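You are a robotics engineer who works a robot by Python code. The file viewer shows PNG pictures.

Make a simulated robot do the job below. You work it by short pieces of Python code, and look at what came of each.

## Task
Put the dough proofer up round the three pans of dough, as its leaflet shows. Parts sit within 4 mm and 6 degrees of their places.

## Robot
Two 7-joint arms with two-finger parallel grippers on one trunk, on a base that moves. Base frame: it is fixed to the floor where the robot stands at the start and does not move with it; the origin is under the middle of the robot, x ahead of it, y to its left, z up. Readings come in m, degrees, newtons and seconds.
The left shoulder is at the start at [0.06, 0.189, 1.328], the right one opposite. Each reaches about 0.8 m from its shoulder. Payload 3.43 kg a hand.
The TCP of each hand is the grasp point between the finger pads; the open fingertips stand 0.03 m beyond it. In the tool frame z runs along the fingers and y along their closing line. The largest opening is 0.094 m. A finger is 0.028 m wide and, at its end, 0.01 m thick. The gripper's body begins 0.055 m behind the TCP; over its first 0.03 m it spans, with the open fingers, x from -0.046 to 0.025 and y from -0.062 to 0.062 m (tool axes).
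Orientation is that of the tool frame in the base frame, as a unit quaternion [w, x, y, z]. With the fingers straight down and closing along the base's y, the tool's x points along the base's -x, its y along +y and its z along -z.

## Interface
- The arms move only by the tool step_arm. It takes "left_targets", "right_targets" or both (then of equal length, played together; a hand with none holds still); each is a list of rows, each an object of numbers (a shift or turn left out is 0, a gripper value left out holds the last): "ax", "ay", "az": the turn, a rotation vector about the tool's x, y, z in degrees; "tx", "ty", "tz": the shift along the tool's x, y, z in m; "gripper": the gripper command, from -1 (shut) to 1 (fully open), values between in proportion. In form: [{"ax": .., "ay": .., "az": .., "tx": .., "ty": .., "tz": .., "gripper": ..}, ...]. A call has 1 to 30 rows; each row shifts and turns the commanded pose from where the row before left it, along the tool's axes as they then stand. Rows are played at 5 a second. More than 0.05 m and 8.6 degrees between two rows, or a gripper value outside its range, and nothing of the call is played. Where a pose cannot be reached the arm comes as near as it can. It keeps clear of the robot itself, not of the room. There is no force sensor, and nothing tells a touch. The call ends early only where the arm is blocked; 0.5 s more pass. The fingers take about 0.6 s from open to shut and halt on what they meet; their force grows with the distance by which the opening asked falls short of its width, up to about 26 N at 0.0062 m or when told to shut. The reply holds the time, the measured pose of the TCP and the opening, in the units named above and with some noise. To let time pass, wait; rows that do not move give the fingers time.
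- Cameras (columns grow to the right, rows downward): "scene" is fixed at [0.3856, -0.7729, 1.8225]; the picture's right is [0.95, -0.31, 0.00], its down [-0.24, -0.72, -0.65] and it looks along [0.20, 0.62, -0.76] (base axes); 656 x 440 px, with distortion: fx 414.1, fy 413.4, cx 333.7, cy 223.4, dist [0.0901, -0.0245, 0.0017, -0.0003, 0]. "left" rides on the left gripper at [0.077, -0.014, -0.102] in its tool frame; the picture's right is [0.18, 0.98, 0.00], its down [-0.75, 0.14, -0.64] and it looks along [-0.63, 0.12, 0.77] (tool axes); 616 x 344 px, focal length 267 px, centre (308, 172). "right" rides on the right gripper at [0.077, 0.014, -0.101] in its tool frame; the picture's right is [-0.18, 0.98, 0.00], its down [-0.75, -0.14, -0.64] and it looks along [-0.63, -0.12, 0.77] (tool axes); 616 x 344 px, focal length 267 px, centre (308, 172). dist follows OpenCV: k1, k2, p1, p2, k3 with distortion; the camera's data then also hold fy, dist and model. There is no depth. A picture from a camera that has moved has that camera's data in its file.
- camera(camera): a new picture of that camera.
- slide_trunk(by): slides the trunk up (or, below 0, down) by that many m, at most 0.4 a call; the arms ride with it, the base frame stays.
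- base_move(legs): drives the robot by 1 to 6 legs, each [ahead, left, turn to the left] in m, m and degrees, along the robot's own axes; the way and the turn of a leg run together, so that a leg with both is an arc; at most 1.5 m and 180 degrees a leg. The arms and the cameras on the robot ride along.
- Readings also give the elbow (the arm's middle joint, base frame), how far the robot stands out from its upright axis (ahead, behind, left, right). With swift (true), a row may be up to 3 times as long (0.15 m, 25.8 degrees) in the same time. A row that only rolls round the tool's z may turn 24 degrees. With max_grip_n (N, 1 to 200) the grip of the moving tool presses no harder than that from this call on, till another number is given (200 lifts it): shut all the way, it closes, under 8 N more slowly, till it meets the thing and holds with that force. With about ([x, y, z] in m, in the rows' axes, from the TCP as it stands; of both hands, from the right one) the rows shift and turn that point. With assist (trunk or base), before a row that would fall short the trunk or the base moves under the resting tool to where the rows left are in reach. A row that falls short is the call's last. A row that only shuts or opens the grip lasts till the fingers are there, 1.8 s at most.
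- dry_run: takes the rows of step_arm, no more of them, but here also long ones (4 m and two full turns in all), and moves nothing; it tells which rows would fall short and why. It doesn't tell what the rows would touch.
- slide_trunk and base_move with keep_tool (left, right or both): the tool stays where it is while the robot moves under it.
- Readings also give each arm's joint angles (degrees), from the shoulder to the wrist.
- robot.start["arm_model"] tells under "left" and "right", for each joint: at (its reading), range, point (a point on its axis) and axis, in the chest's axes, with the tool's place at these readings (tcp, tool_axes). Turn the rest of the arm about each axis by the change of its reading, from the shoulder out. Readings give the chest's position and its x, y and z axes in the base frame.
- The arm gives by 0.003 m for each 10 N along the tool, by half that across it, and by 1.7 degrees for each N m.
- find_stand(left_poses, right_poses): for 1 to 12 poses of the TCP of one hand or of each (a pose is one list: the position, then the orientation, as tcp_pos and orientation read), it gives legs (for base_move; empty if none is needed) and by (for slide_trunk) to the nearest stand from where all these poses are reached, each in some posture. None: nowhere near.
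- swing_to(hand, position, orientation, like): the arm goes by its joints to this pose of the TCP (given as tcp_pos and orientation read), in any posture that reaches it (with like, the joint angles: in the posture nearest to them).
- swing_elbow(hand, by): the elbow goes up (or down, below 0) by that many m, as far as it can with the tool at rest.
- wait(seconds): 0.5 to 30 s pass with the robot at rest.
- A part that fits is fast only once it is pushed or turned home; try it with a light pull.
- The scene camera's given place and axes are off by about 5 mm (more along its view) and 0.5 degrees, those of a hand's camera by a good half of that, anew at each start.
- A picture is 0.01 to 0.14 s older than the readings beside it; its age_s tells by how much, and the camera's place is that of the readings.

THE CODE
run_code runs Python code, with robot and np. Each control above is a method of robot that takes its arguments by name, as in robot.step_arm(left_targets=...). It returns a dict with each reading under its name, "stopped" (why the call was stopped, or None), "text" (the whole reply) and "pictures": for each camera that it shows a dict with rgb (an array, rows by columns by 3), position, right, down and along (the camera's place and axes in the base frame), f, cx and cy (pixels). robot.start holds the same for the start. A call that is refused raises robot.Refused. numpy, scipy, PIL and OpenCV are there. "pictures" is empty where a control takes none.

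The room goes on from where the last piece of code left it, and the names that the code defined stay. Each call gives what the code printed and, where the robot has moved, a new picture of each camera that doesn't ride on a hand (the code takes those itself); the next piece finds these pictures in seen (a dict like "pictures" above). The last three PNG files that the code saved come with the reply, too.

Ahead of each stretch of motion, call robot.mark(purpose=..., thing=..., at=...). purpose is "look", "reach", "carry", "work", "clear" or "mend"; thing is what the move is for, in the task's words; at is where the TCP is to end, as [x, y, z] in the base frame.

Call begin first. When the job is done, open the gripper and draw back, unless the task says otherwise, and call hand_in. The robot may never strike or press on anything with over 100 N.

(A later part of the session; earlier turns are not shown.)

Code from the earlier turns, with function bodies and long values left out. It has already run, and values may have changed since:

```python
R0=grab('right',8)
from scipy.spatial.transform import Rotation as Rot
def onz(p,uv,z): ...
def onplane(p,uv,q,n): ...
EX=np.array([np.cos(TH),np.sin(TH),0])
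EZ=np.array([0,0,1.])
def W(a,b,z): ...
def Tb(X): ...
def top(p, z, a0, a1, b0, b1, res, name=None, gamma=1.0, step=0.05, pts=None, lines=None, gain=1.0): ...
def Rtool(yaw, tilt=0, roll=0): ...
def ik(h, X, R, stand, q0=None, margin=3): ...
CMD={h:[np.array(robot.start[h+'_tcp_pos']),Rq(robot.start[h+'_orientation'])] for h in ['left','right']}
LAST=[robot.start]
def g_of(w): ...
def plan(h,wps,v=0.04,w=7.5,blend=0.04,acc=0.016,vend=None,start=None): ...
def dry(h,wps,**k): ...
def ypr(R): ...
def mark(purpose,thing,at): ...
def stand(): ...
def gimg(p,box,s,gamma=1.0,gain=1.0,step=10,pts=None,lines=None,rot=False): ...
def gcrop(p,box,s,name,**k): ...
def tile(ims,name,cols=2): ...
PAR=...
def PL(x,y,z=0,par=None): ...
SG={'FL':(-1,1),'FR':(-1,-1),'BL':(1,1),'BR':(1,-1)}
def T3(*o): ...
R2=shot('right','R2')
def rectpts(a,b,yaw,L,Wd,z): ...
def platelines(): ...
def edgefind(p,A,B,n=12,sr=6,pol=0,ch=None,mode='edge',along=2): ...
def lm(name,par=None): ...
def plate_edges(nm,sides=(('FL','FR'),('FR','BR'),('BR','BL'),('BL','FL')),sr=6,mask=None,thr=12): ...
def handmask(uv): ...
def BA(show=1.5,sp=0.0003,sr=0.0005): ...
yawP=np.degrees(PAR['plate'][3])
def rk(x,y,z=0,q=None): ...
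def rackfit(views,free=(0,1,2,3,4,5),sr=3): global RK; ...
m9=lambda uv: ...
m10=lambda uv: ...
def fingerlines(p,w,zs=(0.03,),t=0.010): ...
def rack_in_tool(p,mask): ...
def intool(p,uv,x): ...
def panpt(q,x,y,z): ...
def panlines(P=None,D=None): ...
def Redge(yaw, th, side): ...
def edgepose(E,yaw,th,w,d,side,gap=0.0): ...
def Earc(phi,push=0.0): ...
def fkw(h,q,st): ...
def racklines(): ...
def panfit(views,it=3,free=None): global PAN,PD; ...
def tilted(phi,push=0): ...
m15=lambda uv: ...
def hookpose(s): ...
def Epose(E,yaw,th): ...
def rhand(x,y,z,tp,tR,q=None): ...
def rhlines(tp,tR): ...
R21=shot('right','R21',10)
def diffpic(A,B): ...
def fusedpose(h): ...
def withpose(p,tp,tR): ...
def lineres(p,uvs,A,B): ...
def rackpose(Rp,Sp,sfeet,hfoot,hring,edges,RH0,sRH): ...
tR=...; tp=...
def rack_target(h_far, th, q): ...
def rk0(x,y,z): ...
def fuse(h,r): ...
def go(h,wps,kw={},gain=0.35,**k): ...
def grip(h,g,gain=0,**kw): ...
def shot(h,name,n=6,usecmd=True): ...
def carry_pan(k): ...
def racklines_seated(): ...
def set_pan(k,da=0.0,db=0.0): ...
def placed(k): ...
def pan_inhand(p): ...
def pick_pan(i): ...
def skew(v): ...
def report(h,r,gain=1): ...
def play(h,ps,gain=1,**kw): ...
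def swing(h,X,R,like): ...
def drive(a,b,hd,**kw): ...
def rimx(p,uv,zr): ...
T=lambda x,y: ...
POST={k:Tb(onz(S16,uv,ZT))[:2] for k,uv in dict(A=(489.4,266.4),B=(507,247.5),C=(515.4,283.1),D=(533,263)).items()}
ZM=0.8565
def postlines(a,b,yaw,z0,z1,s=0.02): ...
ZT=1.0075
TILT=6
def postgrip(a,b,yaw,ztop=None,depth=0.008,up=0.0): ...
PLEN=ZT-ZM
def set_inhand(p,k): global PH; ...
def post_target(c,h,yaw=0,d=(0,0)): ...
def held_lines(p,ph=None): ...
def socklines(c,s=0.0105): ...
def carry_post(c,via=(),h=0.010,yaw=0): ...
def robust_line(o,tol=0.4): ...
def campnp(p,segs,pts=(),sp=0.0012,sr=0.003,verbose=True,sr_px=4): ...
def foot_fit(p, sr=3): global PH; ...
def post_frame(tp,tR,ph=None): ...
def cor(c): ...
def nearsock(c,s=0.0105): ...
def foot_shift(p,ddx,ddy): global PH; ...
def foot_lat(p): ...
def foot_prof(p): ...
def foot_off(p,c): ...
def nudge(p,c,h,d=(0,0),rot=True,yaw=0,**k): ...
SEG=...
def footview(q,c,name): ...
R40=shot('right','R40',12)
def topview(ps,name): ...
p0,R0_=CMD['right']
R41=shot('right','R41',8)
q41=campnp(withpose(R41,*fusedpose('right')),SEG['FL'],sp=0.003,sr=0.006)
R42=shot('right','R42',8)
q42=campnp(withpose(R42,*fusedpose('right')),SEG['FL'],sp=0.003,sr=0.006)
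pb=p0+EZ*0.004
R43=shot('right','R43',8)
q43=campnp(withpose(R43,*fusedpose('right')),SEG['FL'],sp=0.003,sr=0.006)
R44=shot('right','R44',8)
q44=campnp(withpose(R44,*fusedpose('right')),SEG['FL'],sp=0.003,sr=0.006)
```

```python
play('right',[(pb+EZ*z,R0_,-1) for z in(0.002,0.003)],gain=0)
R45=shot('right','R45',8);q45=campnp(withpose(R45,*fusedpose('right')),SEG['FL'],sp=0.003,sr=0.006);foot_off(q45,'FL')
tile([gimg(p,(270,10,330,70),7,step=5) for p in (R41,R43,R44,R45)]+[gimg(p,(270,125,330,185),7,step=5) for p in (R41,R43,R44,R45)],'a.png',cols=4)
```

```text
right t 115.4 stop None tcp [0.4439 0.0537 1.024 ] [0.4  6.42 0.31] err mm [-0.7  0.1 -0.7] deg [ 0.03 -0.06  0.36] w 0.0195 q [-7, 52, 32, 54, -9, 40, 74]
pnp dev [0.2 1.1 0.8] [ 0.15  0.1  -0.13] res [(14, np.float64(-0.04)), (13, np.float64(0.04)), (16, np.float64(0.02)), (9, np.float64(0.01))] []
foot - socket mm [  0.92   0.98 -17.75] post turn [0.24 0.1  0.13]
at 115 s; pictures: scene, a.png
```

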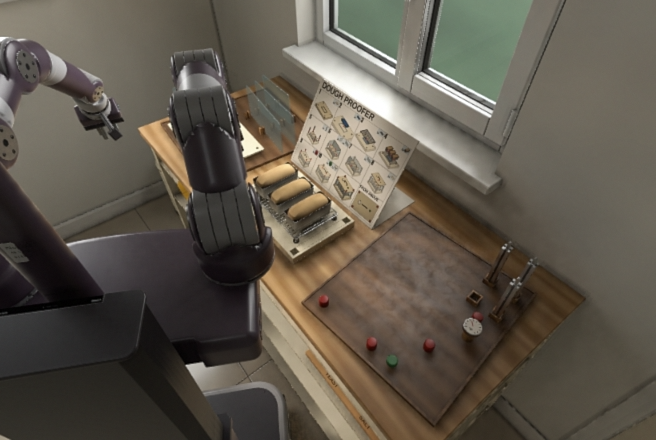

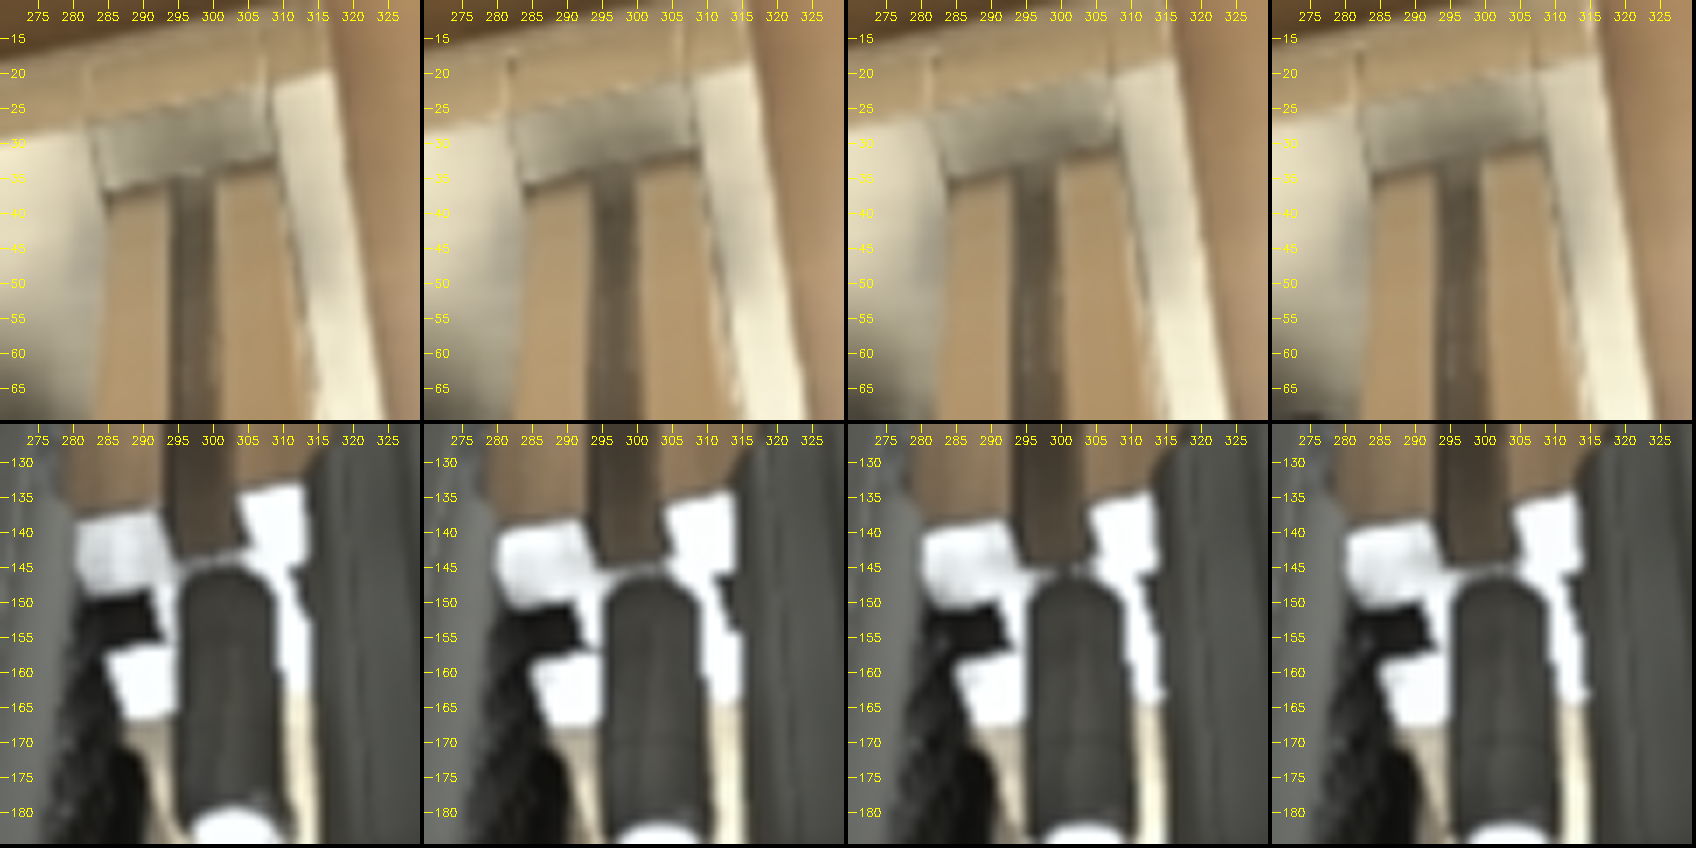

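```python
play('right',[(pb+EZ*z,R0_,-1) for z in(0.001,-0.001,-0.0025)],gain=0)
mark('clear','post',pb+EZ*0.06)
grip('right',g_of(0.04))
R46=shot('right','R46',8);q46=campnp(withpose(R46,*fusedpose('right')),SEG['FL'],sp=0.003,sr=0.006)
ZP=0.8825-0.021+PLEN;print(ZP)
def standing(c,z0=None): 
    a,b,_=Tb(lm('sock_'+c));return postlines(a,b,yawP,z0 or 0.8825,ZP)
tile([gimg(q46,(250,10,350,200),5,step=10),gimg(q46,(250,10,350,200),5,step=10,lines=standing('FL'))],'a.png')
for st_ in [(0.08,-0.62,90,1.3273),(0.08,-0.62,90,1.40),(0.06,-0.56,75,1.38)]:
    print(st_)
    for nm,(a,b),z,yw in [(k,POST[k],z,6.8) for k in 'BCD' for z in(1.016,1.07)]+[(c,Tb(lm('sock_'+c))[:2],z,0) for c in('FR','BR') for z in (1.02,1.15)]:
        print('  ',nm,z,*ik('right',W(a,b,z),Rtool(yw,TILT),st_,q0=[90,65,15,50,0,40,0]))
```

```text
right t 116.3 stop None tcp [0.4443 0.054  1.0194] [0.33 6.5  0.42] err mm [-0.3  0.4  0.2] deg [ 0.14 -0.15  0.3 ] w 0.0195 q [-7, 52, 32, 54, -9, 39, 74]
right t 116.9 stop None tcp [0.4451 0.0534 1.0185] [ 0.31  6.27 -0.05] err mm [ 0.5 -0.2 -0.7] deg [-0.33  0.08  0.23] w 0.0397 q [-7, 53, 31, 54, -9, 40, 74]
pnp dev [-0.5  1.4  0.8] [ 0.07  0.16 -0.03] res [(15, np.float64(-0.02)), (13, np.float64(0.03)), (16, np.float64(0.01)), (8, np.float64(0.02))] []
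1.0125
(0.08, -0.62, 90, 1.3273)
   B 1.016 [ 98.  67.  16.  50.   2.  41. -16.] 0.0
   B 1.07 [ 98.  59.  16.  55.   2.  45. -16.] 0.0
   C 1.016 [108.  54.  25.  65.   5.  30. -29.] 0.0
   C 1.07 [108.  46.  24.  70.   4.  35. -28.] 0.0
   D 1.016 [104.  74.  11.  43.   3.  48. -23.] 0.0
   D 1.07 [104.  66.  11.  47.   3.  51. -23.] 0.0
   FR 1.02 [ 26.  27.  53.  80. -17.  19.  80.] 0.0
   FR 1.15 [ 26.  17.  31. 100. -11.  31.  73.] 0.0
   BR 1.02 [47. 53. 26. 65. -8. 32. 50.] 0.0
   BR 1.15 [47. 38. 20. 73. -6. 44. 47.] 0.0
(0.08, -0.62, 90, 1.4)
   B 1.016 [ 98.  80.  13.  42.   2.  40. -16.] 0.0
   B 1.07 [ 98.  70.  16.  48.   2.  41. -16.] 0.0
   C 1.016 [108.  65.  25.  57.   5.  27. -29.] 0.0
   C 1.07 [108.  56.  26.  63.   5.  29. -29.] 0.0
   D 1.016 [104.  89.   5.  33.   3.  47. -23.] 0.0
   D 1.07 [104.  77.  10.  41.   3.  47. -23.] 0.0
   FR 1.02 [ 26.  36.  64.  62. -19.  17.  83.] 0.0
   FR 1.15 [ 26.  22.  42.  91. -14.  23.  77.] 0.0
   BR 1.02 [47. 64. 27. 56. -9. 29. 51.] 0.0
   BR 1.15 [47. 45. 24. 70. -7. 37. 49.] 0.0
(0.06, -0.56, 75, 1.38)
   B 1.016 [ 84.  80.  11.  40.   2.  44. -17.] 0.0
   B 1.07 [ 84.  70.  13.  46.   2.  45. -17.] 0.0
   C 1.016 [ 94.  65.  23.  56.   5.  31. -29.] 0.0
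   C 1.07 [ 94.  56.  23.  62.   5.  33. -29.] 0.0
   D 1.016 [ 90.  95.  -6.  34.   3.  52. -24.] 0.0
   D 1.07 [ 90.  80.   5.  38.   3.  52. -23.] 0.0
   FR 1.02 [ 13.  67.  -5. 114. 112.  -6. -50.] 0.0
   FR 1.15 [ 13.  20.  39.  95. -13.  24.  74.] 0.0
   BR 1.02 [33. 61. 26. 58. -8. 30. 48.] 0.0
   BR 1.15 [33. 44. 23. 70. -6. 39. 46.] 0.0
at 117 s; pictures: scene, a.png
```

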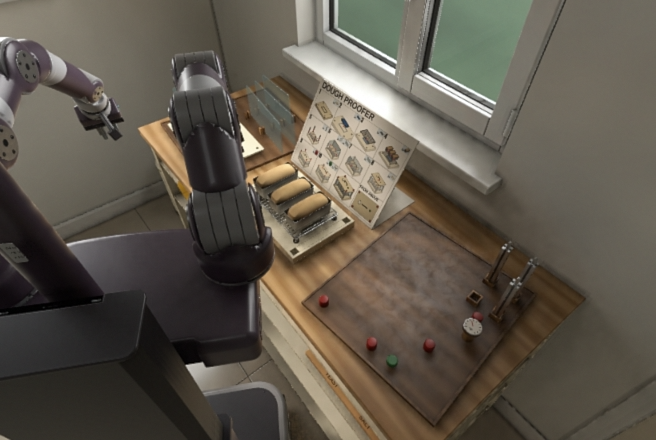

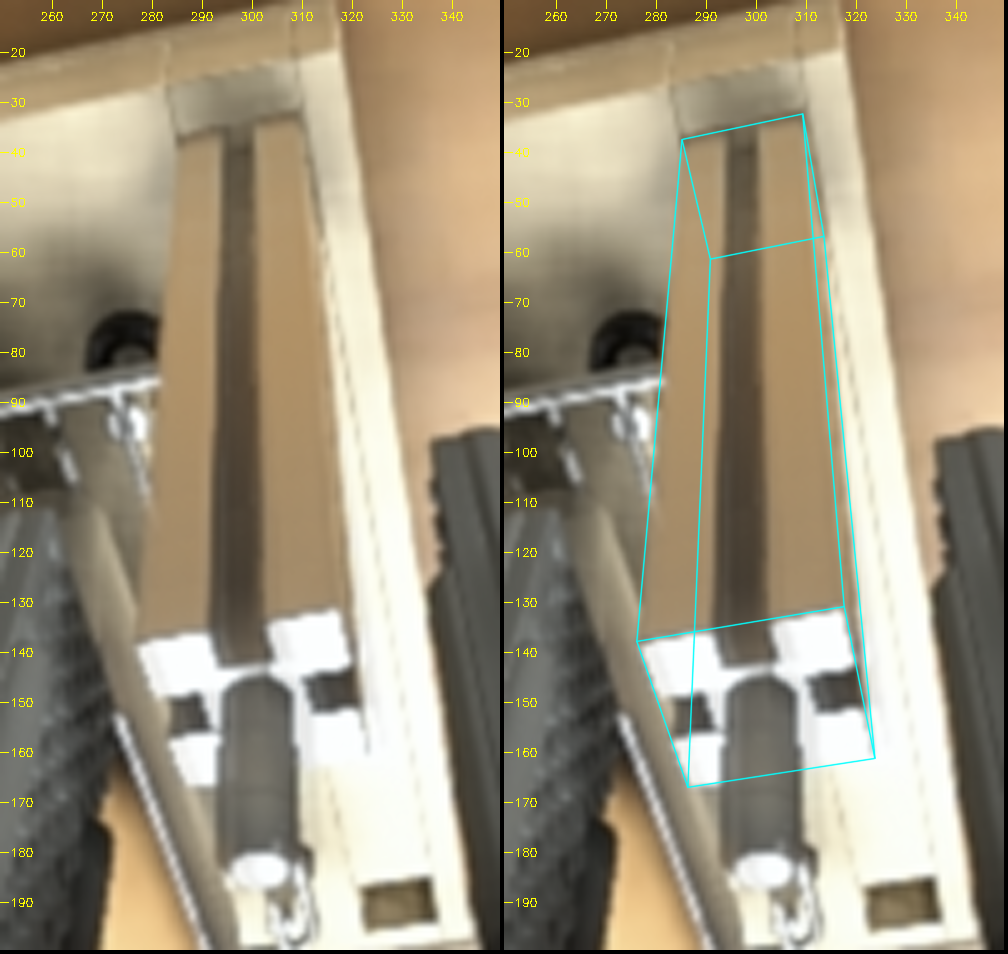

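```python
print('door foot',[Tb(onz(R2,uv,0)).round(2) for uv in[(205,121),(130,127),(62,128),(10,135)]],'shelf',[Tb(onz(R0,uv,0)).round(2) for uv in[(140,185),(105,206),(5,122)]])
def preride(X,R,a,b,hd):
    s=stand();Rz=Rot.from_euler('z',s[2]-hd,degrees=True).as_matrix();return W(s[0],s[1],0)+Rz@(X-W(a,b,0)),Rz@R
NS=(0.072,-0.635,89.5)
Xh,Rh=postgrip(*POST['C'],6.8,up=0.07)
Xp,Rp=preride(Xh,Rh,*NS);print(Tb(Xp),ypr(Rp))
p,R=CMD['right']
wps=[(p+EZ*0.075,None,g_of(0.04),0.03),(W(0.56,-0.33,1.10),Rtool(-12,TILT),None),(Xp,Rp,g_of(0.042))]
dry('right',wps)
```

```text
door foot [array([ 0.99, -1.22,  0.  ]), array([ 1.  , -1.57,  0.  ]), array([ 0.98, -1.88,  0.  ]), array([ 1.  , -2.15,  0.  ])] shelf [array([ 0.49, -2.05,  0.  ]), array([ 0.49, -2.43,  0.  ]), array([-0.19, -2.27,  0.  ])]
[ 0.5879 -0.758   1.0855] [-22.3   6.    0. ]
25 rows; every row is in reach
at 117 s; pictures: scene
```

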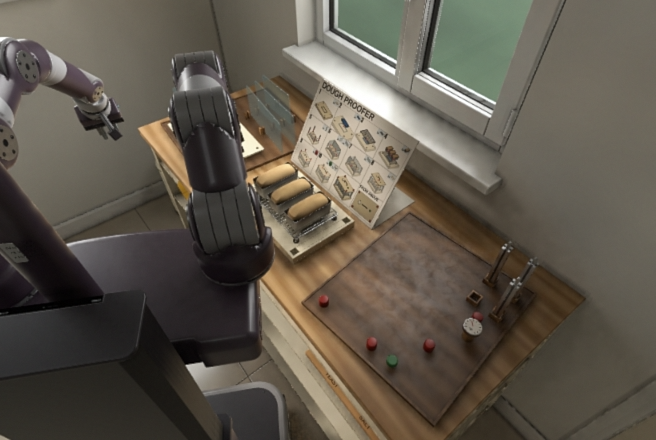

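```python
mark('reach','post',postgrip(*POST['C'],6.8)[0])
go('right',wps,v=0.047,blend=[0.025,0.1])
r=drive(*NS)
R47=shot('right','R47')
L=sum([postlines(*POST[k],6.8,ZM+0.014,ZT) for k in 'BCD'],[])
gcrop(R47,(160,0,460,220),4,'a.png',gamma=0.7,step=20,lines=L)
```

```text
right t 123.2 stop None tcp [ 0.5888 -0.7578  1.0846] [-22.42   5.98   0.05] err mm [ 1.   0.3 -0.8] deg [ 0.05  0.   -0.12] w 0.0417 q [106, 41, 30, 64, 4, 39, -26]
drive stop None False stand [ 0.076 -0.629 90.   ] chest [ 0.0776 -0.6284  1.3226] turn [29.5  29.43]
left t 125.6 stop None tcp [-0.1069  0.0396  1.0918] [110.5   28.11   0.07] err mm [-1.6 -0.6  0.9] deg [ 0.   -0.12 -0.11] w 0.0198 q [-4, 64, 0, 70, -30, 24, 50]
right t 125.6 stop None tcp [ 0.748  -0.6991  1.0845] [7.02 5.98 0.18] err mm [ 0.2  0.4 -0.3] deg [ 0.16  0.03 -0.14] w 0.0417 q [106, 41, 30, 64, 4, 39, -26]
at 126 s; pictures: scene, a.png
```

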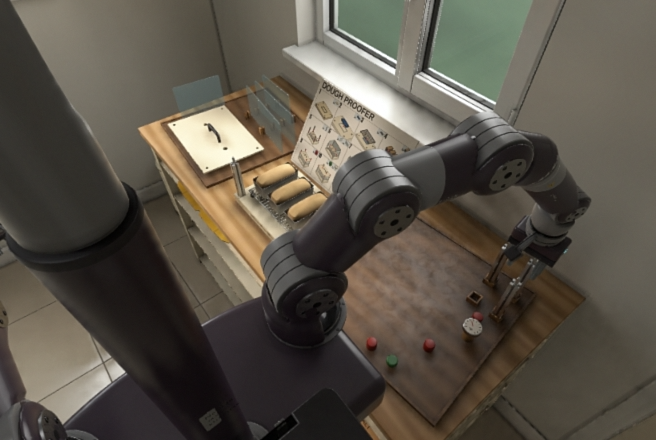

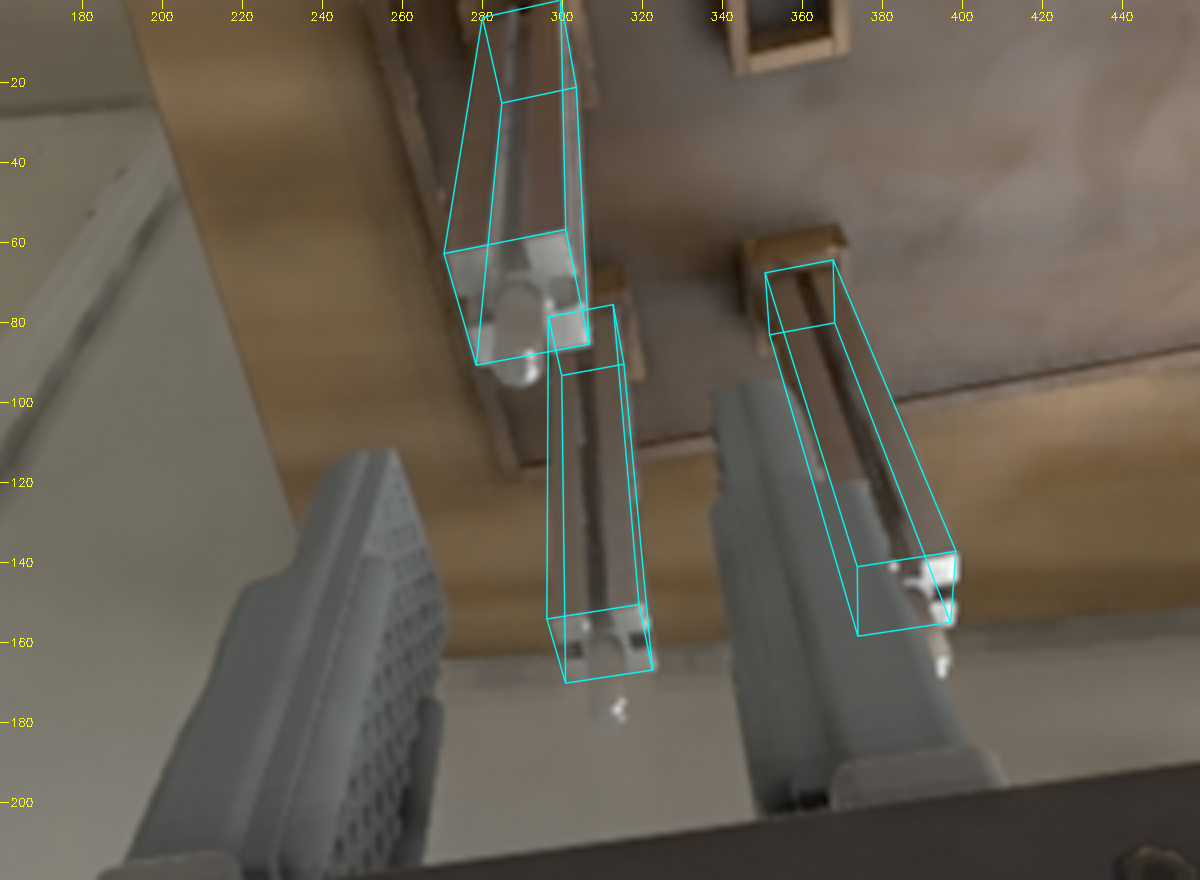

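```python
def pick_post(k,p):
    CMD['right'][0]=(p['tp']+CMD['right'][0])/2
    Xg,Rg=postgrip(POST[k][0]+0.0003,POST[k][1]+0.0002,6.8,depth=0.009)
    go('right',[(Xg+EZ*0.04,Rg,g_of(0.038)),(Xg,Rg,g_of(0.036))],v=0.022,acc=0.012,blend=0.015)
    grip('right',-1);assert 0.0185<LAST[0]['right_width']<0.0205
    q=shot('right','g'+k);set_inhand(q,k);return q
R48=pick_post('C',R47)
gcrop(R48,(230,0,370,200),4,'c.png',gamma=0.7,lines=postlines(*POST['C'],6.8,ZM+0.014,ZT))
carry_post('BR',via=[(0.70,-0.62,1.16)],h=0.012)
R49=shot('right','R49',12)
footview(R49,'BR','a.png')
gcrop(R49,(0,0,616,260),2.5,'b.png',gamma=0.9,step=20,lines=platelines()+[placed(0),placed(-1)])
```

```text
right t 127.2 stop None tcp [ 0.7423 -0.7046  1.017 ] [6.83 6.03 0.32] err mm [0.5 1.3 0.6] deg [0.32 0.01 0.07] w 0.0369 q [107, 50, 32, 60, 5, 32, -28]
right t 127.8 stop None tcp [ 0.7414 -0.706   1.0169] [6.76 6.   0.31] err mm [-0.7 -0.6  0.3] deg [ 0.28  0.04 -0.01] w 0.0194 q [107, 50, 32, 60, 5, 33, -28]
{'top': array([0.0003, 0.    , 0.0093]), 'ax': array([0.1047, 0.    , 0.9945])}
21 rows; every row is in reach
right t 132.5 stop None tcp [ 0.6343 -0.2344  1.0547] [0.13 6.12 0.07] err mm [-1.2  0.5 -0.1] deg [ 0.07 -0.11 -0.04] w 0.0197 q [46, 45, 30, 63, -7, 37, 49]
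at 132 s; pictures: scene, c.png, a.png, b.png
```

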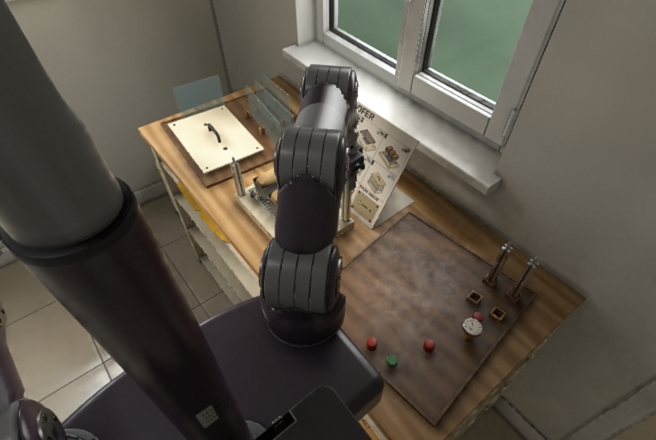

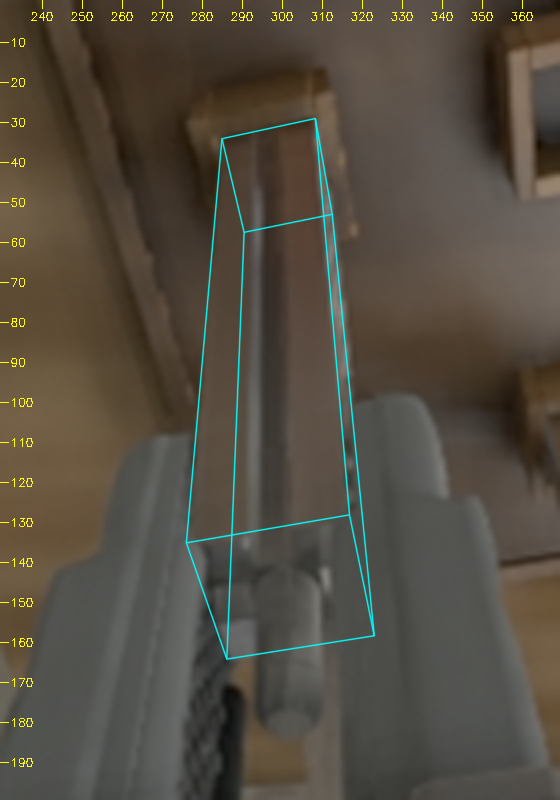

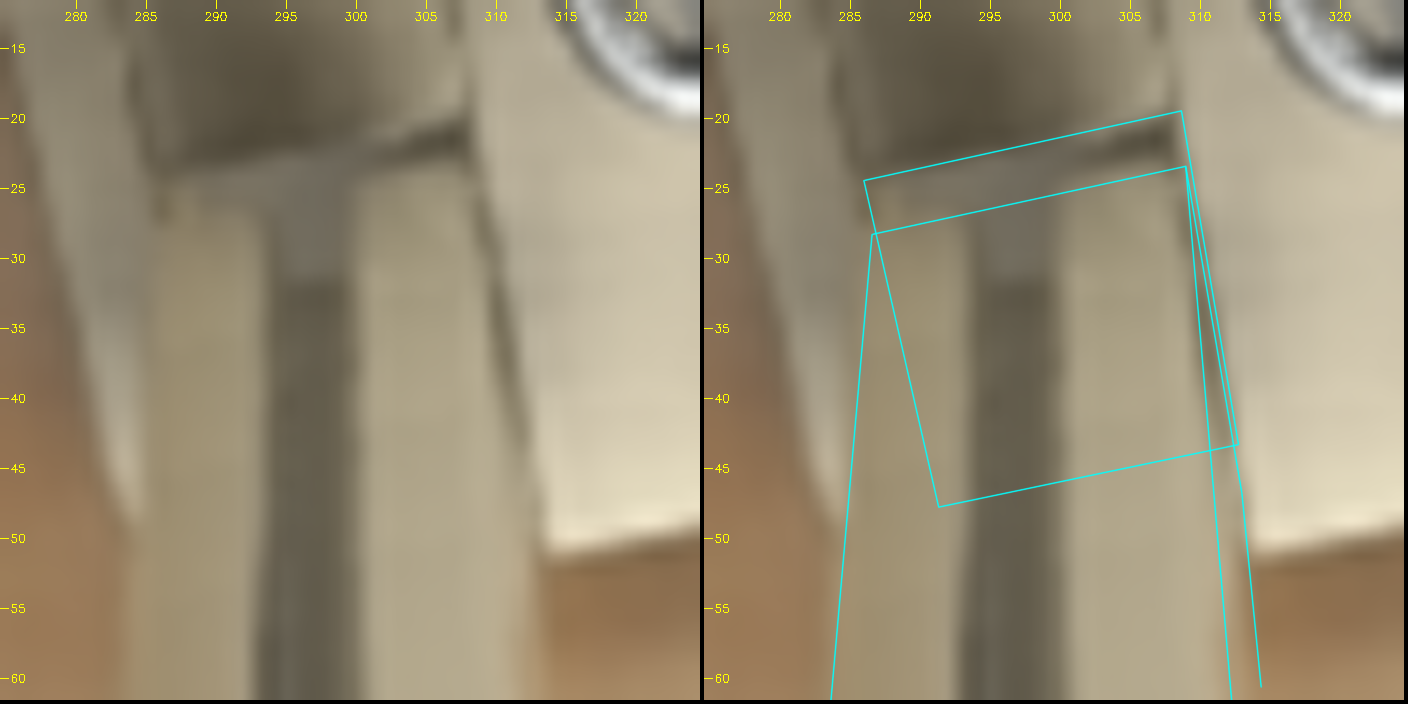

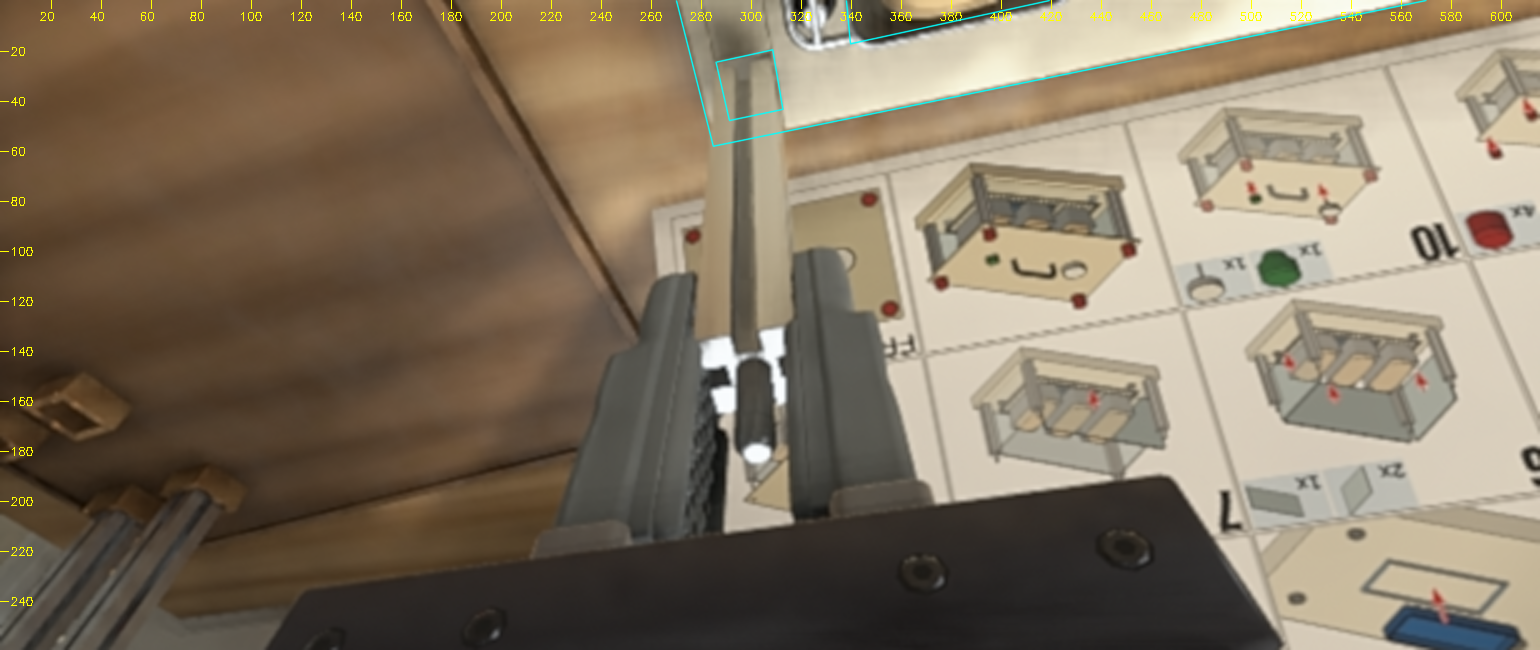

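```python
PLEN=0.150
def sockseg(c,side,s=0.0105,l=0.007):
    x,y=SG[c][0]*PAR['dims'][2],SG[c][1]*PAR['dims'][3]
    return {'near':(PL(x-s,y-l),PL(x-s,y+l)),'left':(PL(x-l,y+s),PL(x+l,y+s))}[side]
SEG['BR']=[(PL(0.1134,-0.125),PL(0.1134,-0.02),None,0),(PL(0.1134,-0.01),PL(0.1134,0.07),None,0),(PL(0.07,-0.1632),PL(0.104,-0.1632),None,0)]
q49=campnp(R49,SEG['BR']);print(foot_lat(q49));foot_prof(q49);foot_off(q49,'BR')
footview(q49,'BR','a.png')
```

```text
pnp dev [ 0.1 -0.3  0.1] [-0.01 -0.    0.01] res [(16, np.float64(0.01)), (16, np.float64(-0.01)), (16, np.float64(0.0))] []
{'R': -0.41, 'gR': -0.88, 'gL': -0.53, 'L': 0.91}
t    [-4.0, -3.5, -3.0, -2.5, -2.0, -1.5, -1.0, -0.5, 0.0, 0.5, 1.0, 1.5, 2.0, 2.5, 3.0, 3.5, 4.0, 4.5, 5.0, 5.5, 6.0, 6.5, 7.0]
-0.006 [79, 89, 102, 108, 110, 110, 115, 120, 123, 125, 127, 130, 132, 134, 136, 137, 139, 139, 139, 138, 136, 134, 132]
0 [78, 83, 93, 101, 104, 104, 104, 104, 104, 104, 104, 104, 104, 105, 105, 103, 100, 95, 92, 94, 97, 101, 104]
0.006 [124, 121, 108, 91, 84, 93, 112, 130, 137, 139, 141, 142, 143, 142, 143, 144, 146, 148, 150, 151, 152, 151, 150]
foot - socket mm [-0.72  0.21 12.97] post turn [ 0.03 -0.06  0.01]
at 132 s; pictures: a.png
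```

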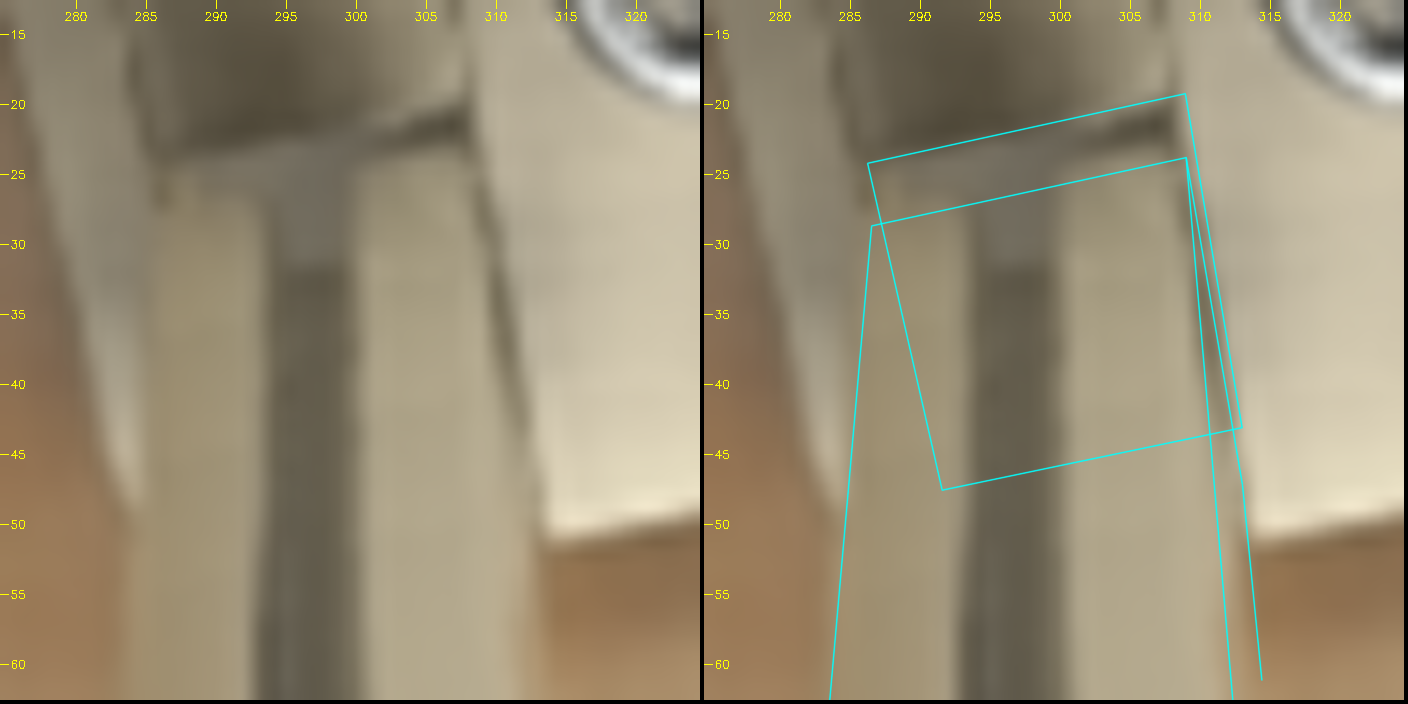

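```python
import inspect
foot_shift(q49,-0.0010,-0.0007)
foot_off(q49,'BR')
X,Rt=nudge(q49,'BR',0.002)
print(Tb(X-CMD['right'][0])*1000, np.degrees(Rot.from_matrix(Rt@CMD['right'][1].T).as_rotvec()))
mark('carry','post',post_target('BR',-0.018)[0])
go('right',[(X,Rt)],v=0.005,acc=0.004,gain=0)
p=shot('right','R50')
q50=campnp(withpose(p,*post_target('BR',0.002)),SEG['BR'])
foot_off(q50,'BR');footview(q50,'BR','fv.png')
```

```text
foot - socket mm [-1.72 -0.49 12.97] post turn [-0.24  0.32  0.01]
[  0.8328  -0.1703 -10.9711] [ 0.335  -0.2153 -0.0094]
right t 133.4 stop None tcp [ 0.6356 -0.2351  1.0438] [0.11 6.39 0.41] err mm [ 0.1 -0.3  0.1] deg [ 0.17 -0.05 -0.04] w 0.0197 q [47, 46, 31, 62, -7, 36, 49]
pnp dev [0.4 0.3 0.1] [ 0.04 -0.02 -0.04] res [(16, np.float64(-0.0)), (16, np.float64(-0.0)), (16, np.float64(0.01))] []
foot - socket mm [0.51 0.45 2.13] post turn [ 0.04 -0.02 -0.04]
at 133 s; pictures: scene, fv.png
```

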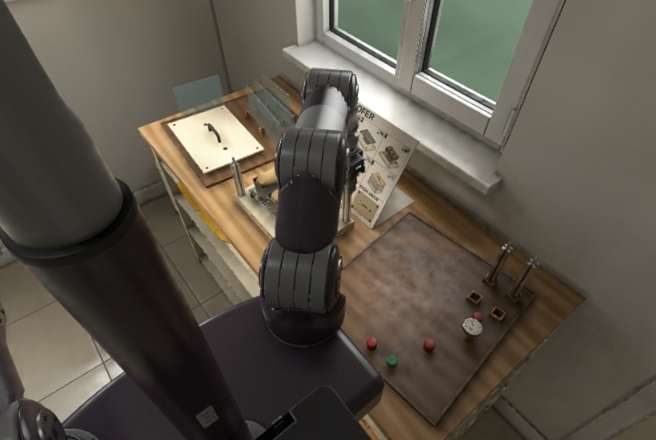

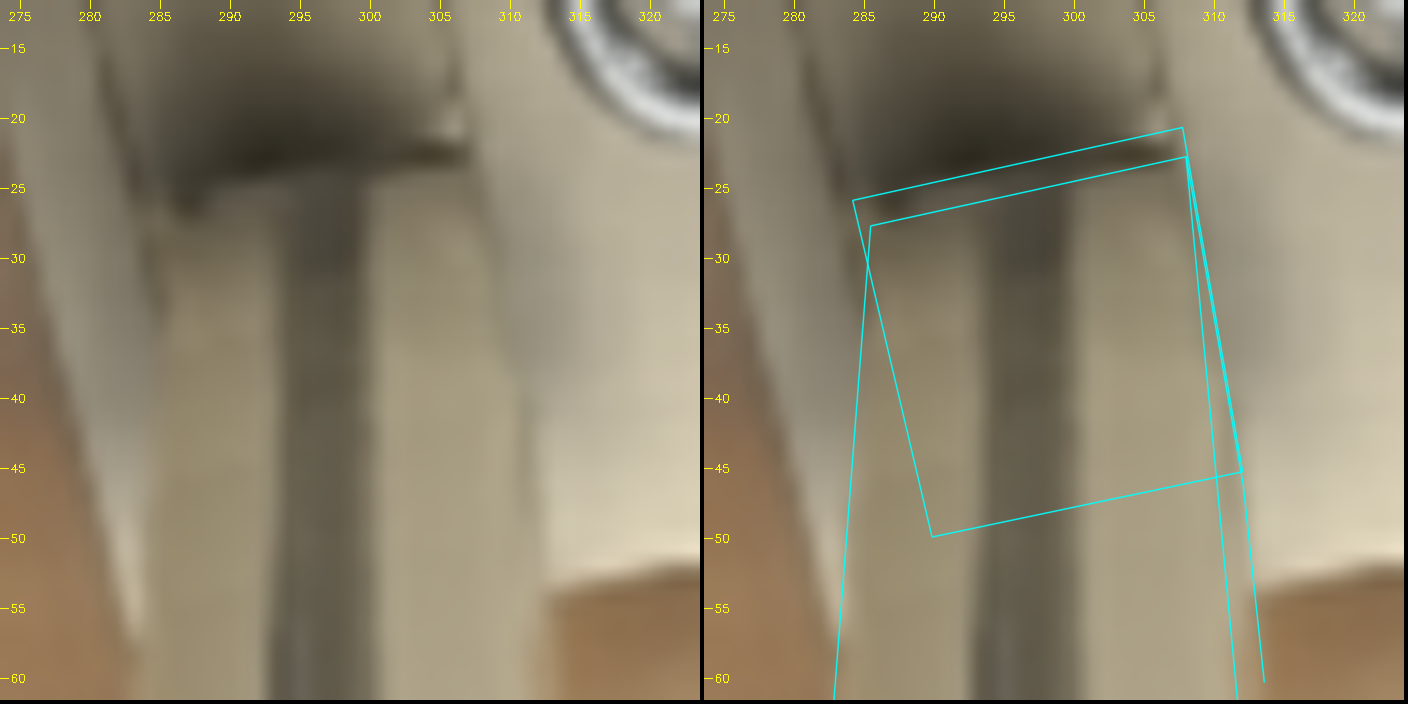

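```python
print(foot_lat(q50));print(foot_prof(q50))
```

```text
{'R': 0.32, 'gR': -0.08, 'gL': 0.04, 'L': 0.4}
t    [-4.0, -3.5, -3.0, -2.5, -2.0, -1.5, -1.0, -0.5, 0.0, 0.5, 1.0, 1.5, 2.0, 2.5, 3.0, 3.5, 4.0, 4.5, 5.0, 5.5, 6.0, 6.5, 7.0]
-0.006 [58, 55, 53, 52, 57, 69, 78, 84, 87, 89, 92, 95, 99, 102, 106, 110, 114, 118, 121, 124, 127, 129, 129]
0 [55, 52, 49, 47, 49, 57, 67, 71, 71, 71, 70, 69, 69, 68, 67, 67, 67, 69, 73, 77, 78, 78, 80]
0.006 [93, 89, 87, 85, 80, 69, 61, 66, 87, 104, 109, 111, 115, 119, 122, 125, 127, 127, 128, 129, 130, 132, 134]
None
at 133 s; pictures: none, as the robot has not moved
```

```python
foot_shift(q50,-0.0004,0.0001)
foot_off(q50,'BR')
X1,Rt=nudge(q50,'BR',0.0010,rot=False);X2,_=nudge(q50,'BR',-0.004,rot=False)
go('right',[(X1,Rt),(X2,Rt)],v=0.002,acc=0.002,blend=0.0003,gain=0)
p=shot('right','R51')
q51=campnp(withpose(p,*post_target('BR',-0.004)),SEG['BR'])
foot_off(q51,'BR');footview(q51,'BR','fv.png');print(foot_lat(q51))
```

```text
foot - socket mm [0.11 0.55 2.13] post turn [ 0.08  0.13 -0.03]
right t 134.4 stop None tcp [ 0.635  -0.2358  1.0378] [0.13 6.28 0.21] err mm [-0.3 -0.5  0.2] deg [-0.03  0.05 -0.04] w 0.0197 q [47, 47, 31, 62, -7, 35, 49]
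pnp dev [-0.2 -0.7 -0. ] [-0.02  0.02 -0.01] res [(16, np.float64(0.01)), (16, np.float64(-0.0)), (16, np.float64(-0.0))] []
foot - socket mm [-0.28 -0.74 -4.01] post turn [-0.02  0.02 -0.01]
{'R': -0.8, 'gR': -0.0, 'gL': 0.08, 'L': 0.61}
at 134 s; pictures: scene, fv.png
```

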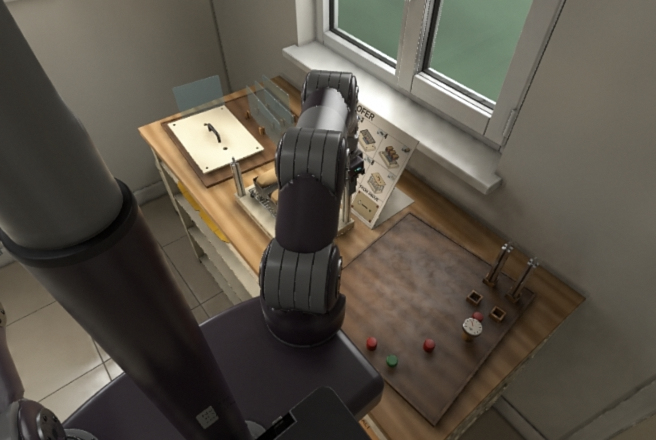

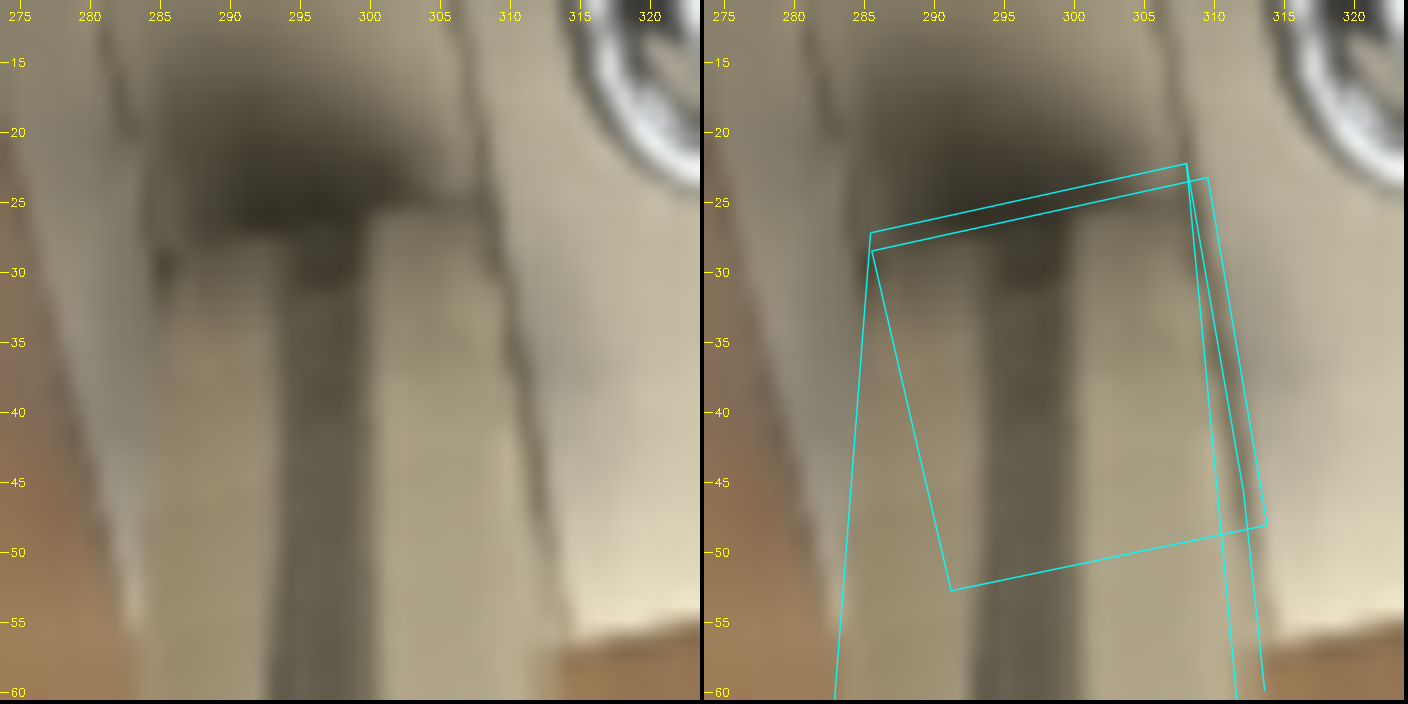

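```python
X,Rt=nudge(q51,'BR',-0.0225,d=(-0.0001,-0.0002),rot=False)
go('right',[(X,Rt)],v=0.008,acc=0.005,gain=0)
p=shot('right','R52')
q52=campnp(withpose(p,*post_target('BR',-0.020)),SEG['BR'])
foot_off(q52,'BR');footview(q52,'BR','fv.png')
print(POST)
```

```text
right t 135.5 stop None tcp [ 0.6358 -0.2357  1.0201] [0.15 6.22 0.21] err mm [ 0.3 -1.   1. ] deg [-0.03  0.12 -0.02] w 0.0197 q [47, 50, 31, 61, -7, 34, 49]
pnp dev [-0.4 -0.5 -0.1] [-0.02  0.02 -0.01] res [(16, np.float64(0.01)), (16, np.float64(-0.0)), (15, np.float64(-0.0))] []
foot - socket mm [ -0.49  -0.57 -20.12] post turn [-0.02  0.02 -0.01]
{'A': array([ 0.7342, -0.6413]), 'B': array([ 0.8138, -0.6319]), 'C': array([ 0.7425, -0.7061]), 'D': array([ 0.8225, -0.6971])}
at 135 s; pictures: scene, fv.png
```

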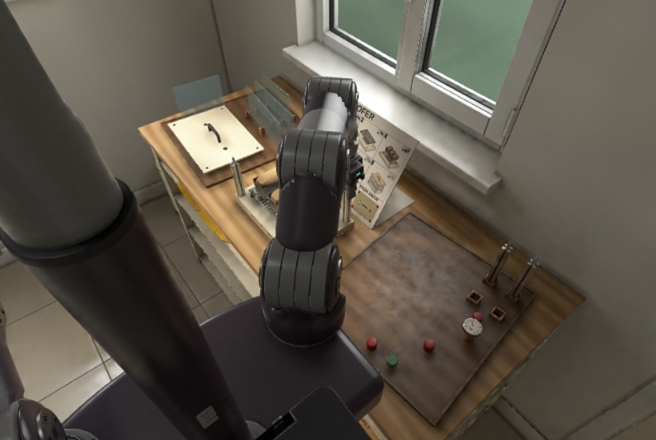

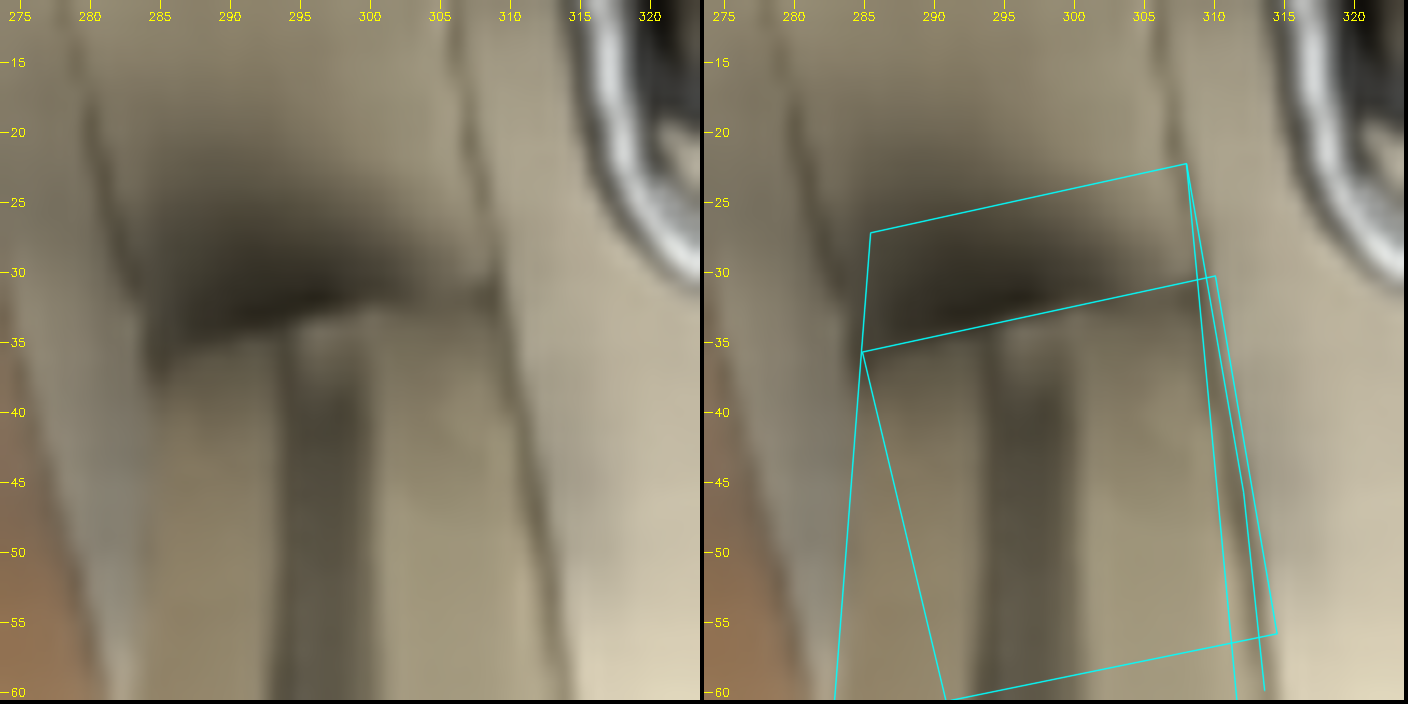

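```python
Xh,Rh=postgrip(*POST['D'],6.8,up=0.07)
p0=CMD['right'][0].copy()
wps=[(p0+EZ*0.085,None,g_of(0.04)),(Xh+W(-0.05,0.02,0.02),Rh),(Xh,Rh,g_of(0.04))]
dry('right',wps,blend=[0.025,0.03])
```

```text
17 rows; every row is in reach
at 135 s; pictures: scene
```

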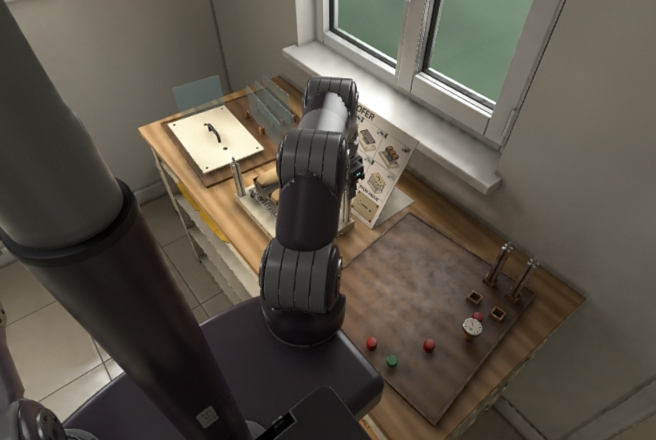

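```python
mark('clear','post',p0+EZ*0.085)
grip('right',g_of(0.04))
ps=plan('right',wps,v=0.045,blend=[0.025,0.03],acc=0.014)
mark('reach','post',postgrip(*POST['D'],6.8)[0])
play('right',ps,gain=0.35)
p53=shot('right','R53')
gcrop(p53,(0,0,616,344),2,'r.png',step=50)
```

```text
right t 136.5 stop None tcp [ 0.6353 -0.2339  1.0186] [0.19 6.24 0.23] err mm [-0.3  0.9 -0.5] deg [-0.01  0.1   0.02] w 0.0403 q [47, 50, 31, 60, -7, 34, 49]
right t 140.4 stop None tcp [ 0.8183 -0.6998  1.0861] [6.5  6.07 0.13] err mm [-3.4 -2.6  0.6] deg [ 0.14 -0.05 -0.29] w 0.0403 q [104, 61, 16, 45, 3, 53, -22]
at 140 s; pictures: scene, r.png
```

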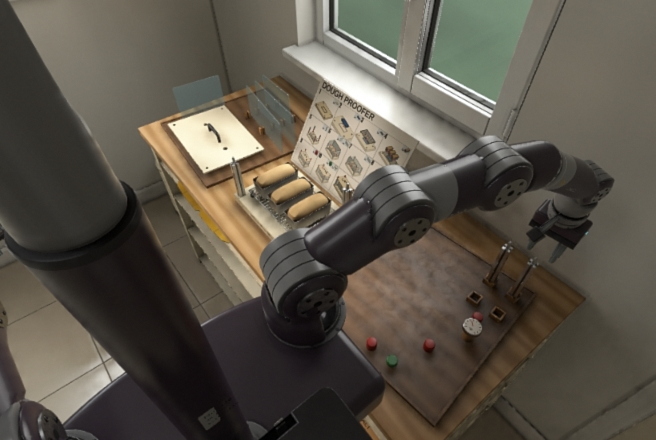

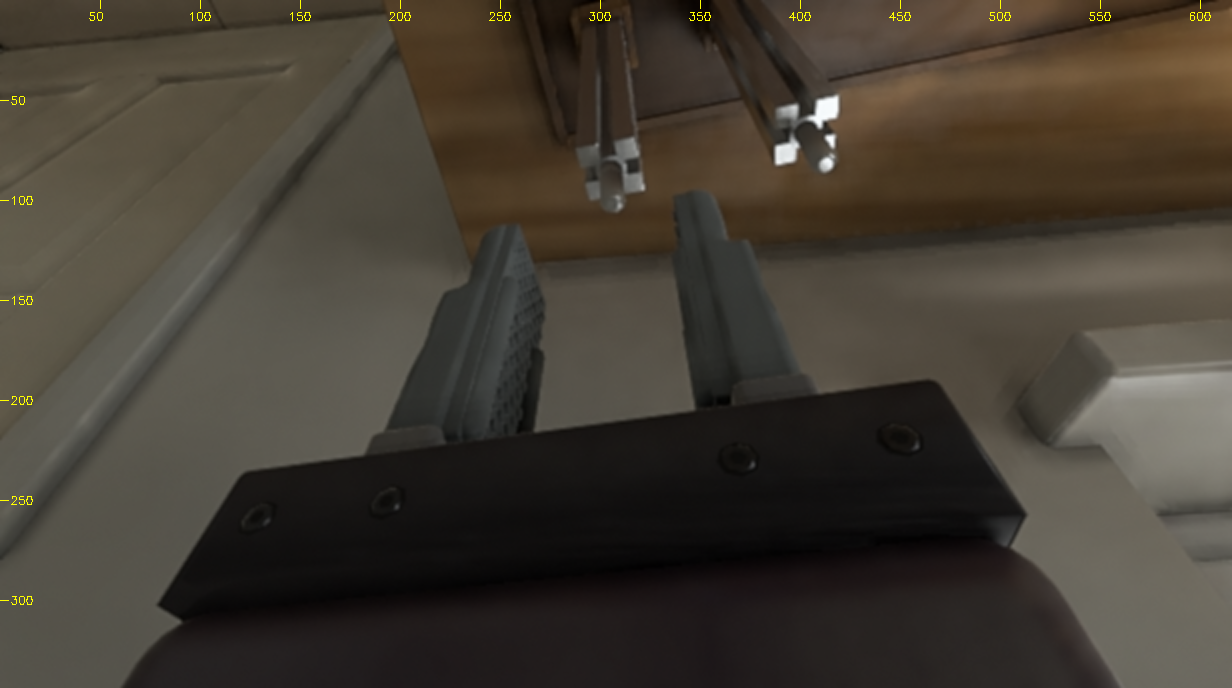

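```python
print(Tb(p53['tp']),Tb(CMD['right'][0]),ypr(p53['tR']))
ims=[]
for k in 'DB':
    a,b=POST[k]
    L=[[Tb(x) for x in rectpts(a,b,6.8,0.02,0.02,ZT)]]
    ims.append(top(p53,ZT,a-0.02,a+0.02,b-0.02,b+0.02,0.00007,step=0.01,lines=L))
tile(ims,'t.png')
```

```text
[ 0.8188 -0.6994  1.086 ] [ 0.8193 -0.699   1.0859] [6.61 6.04 0.07]
at 140 s; pictures: t.png
```

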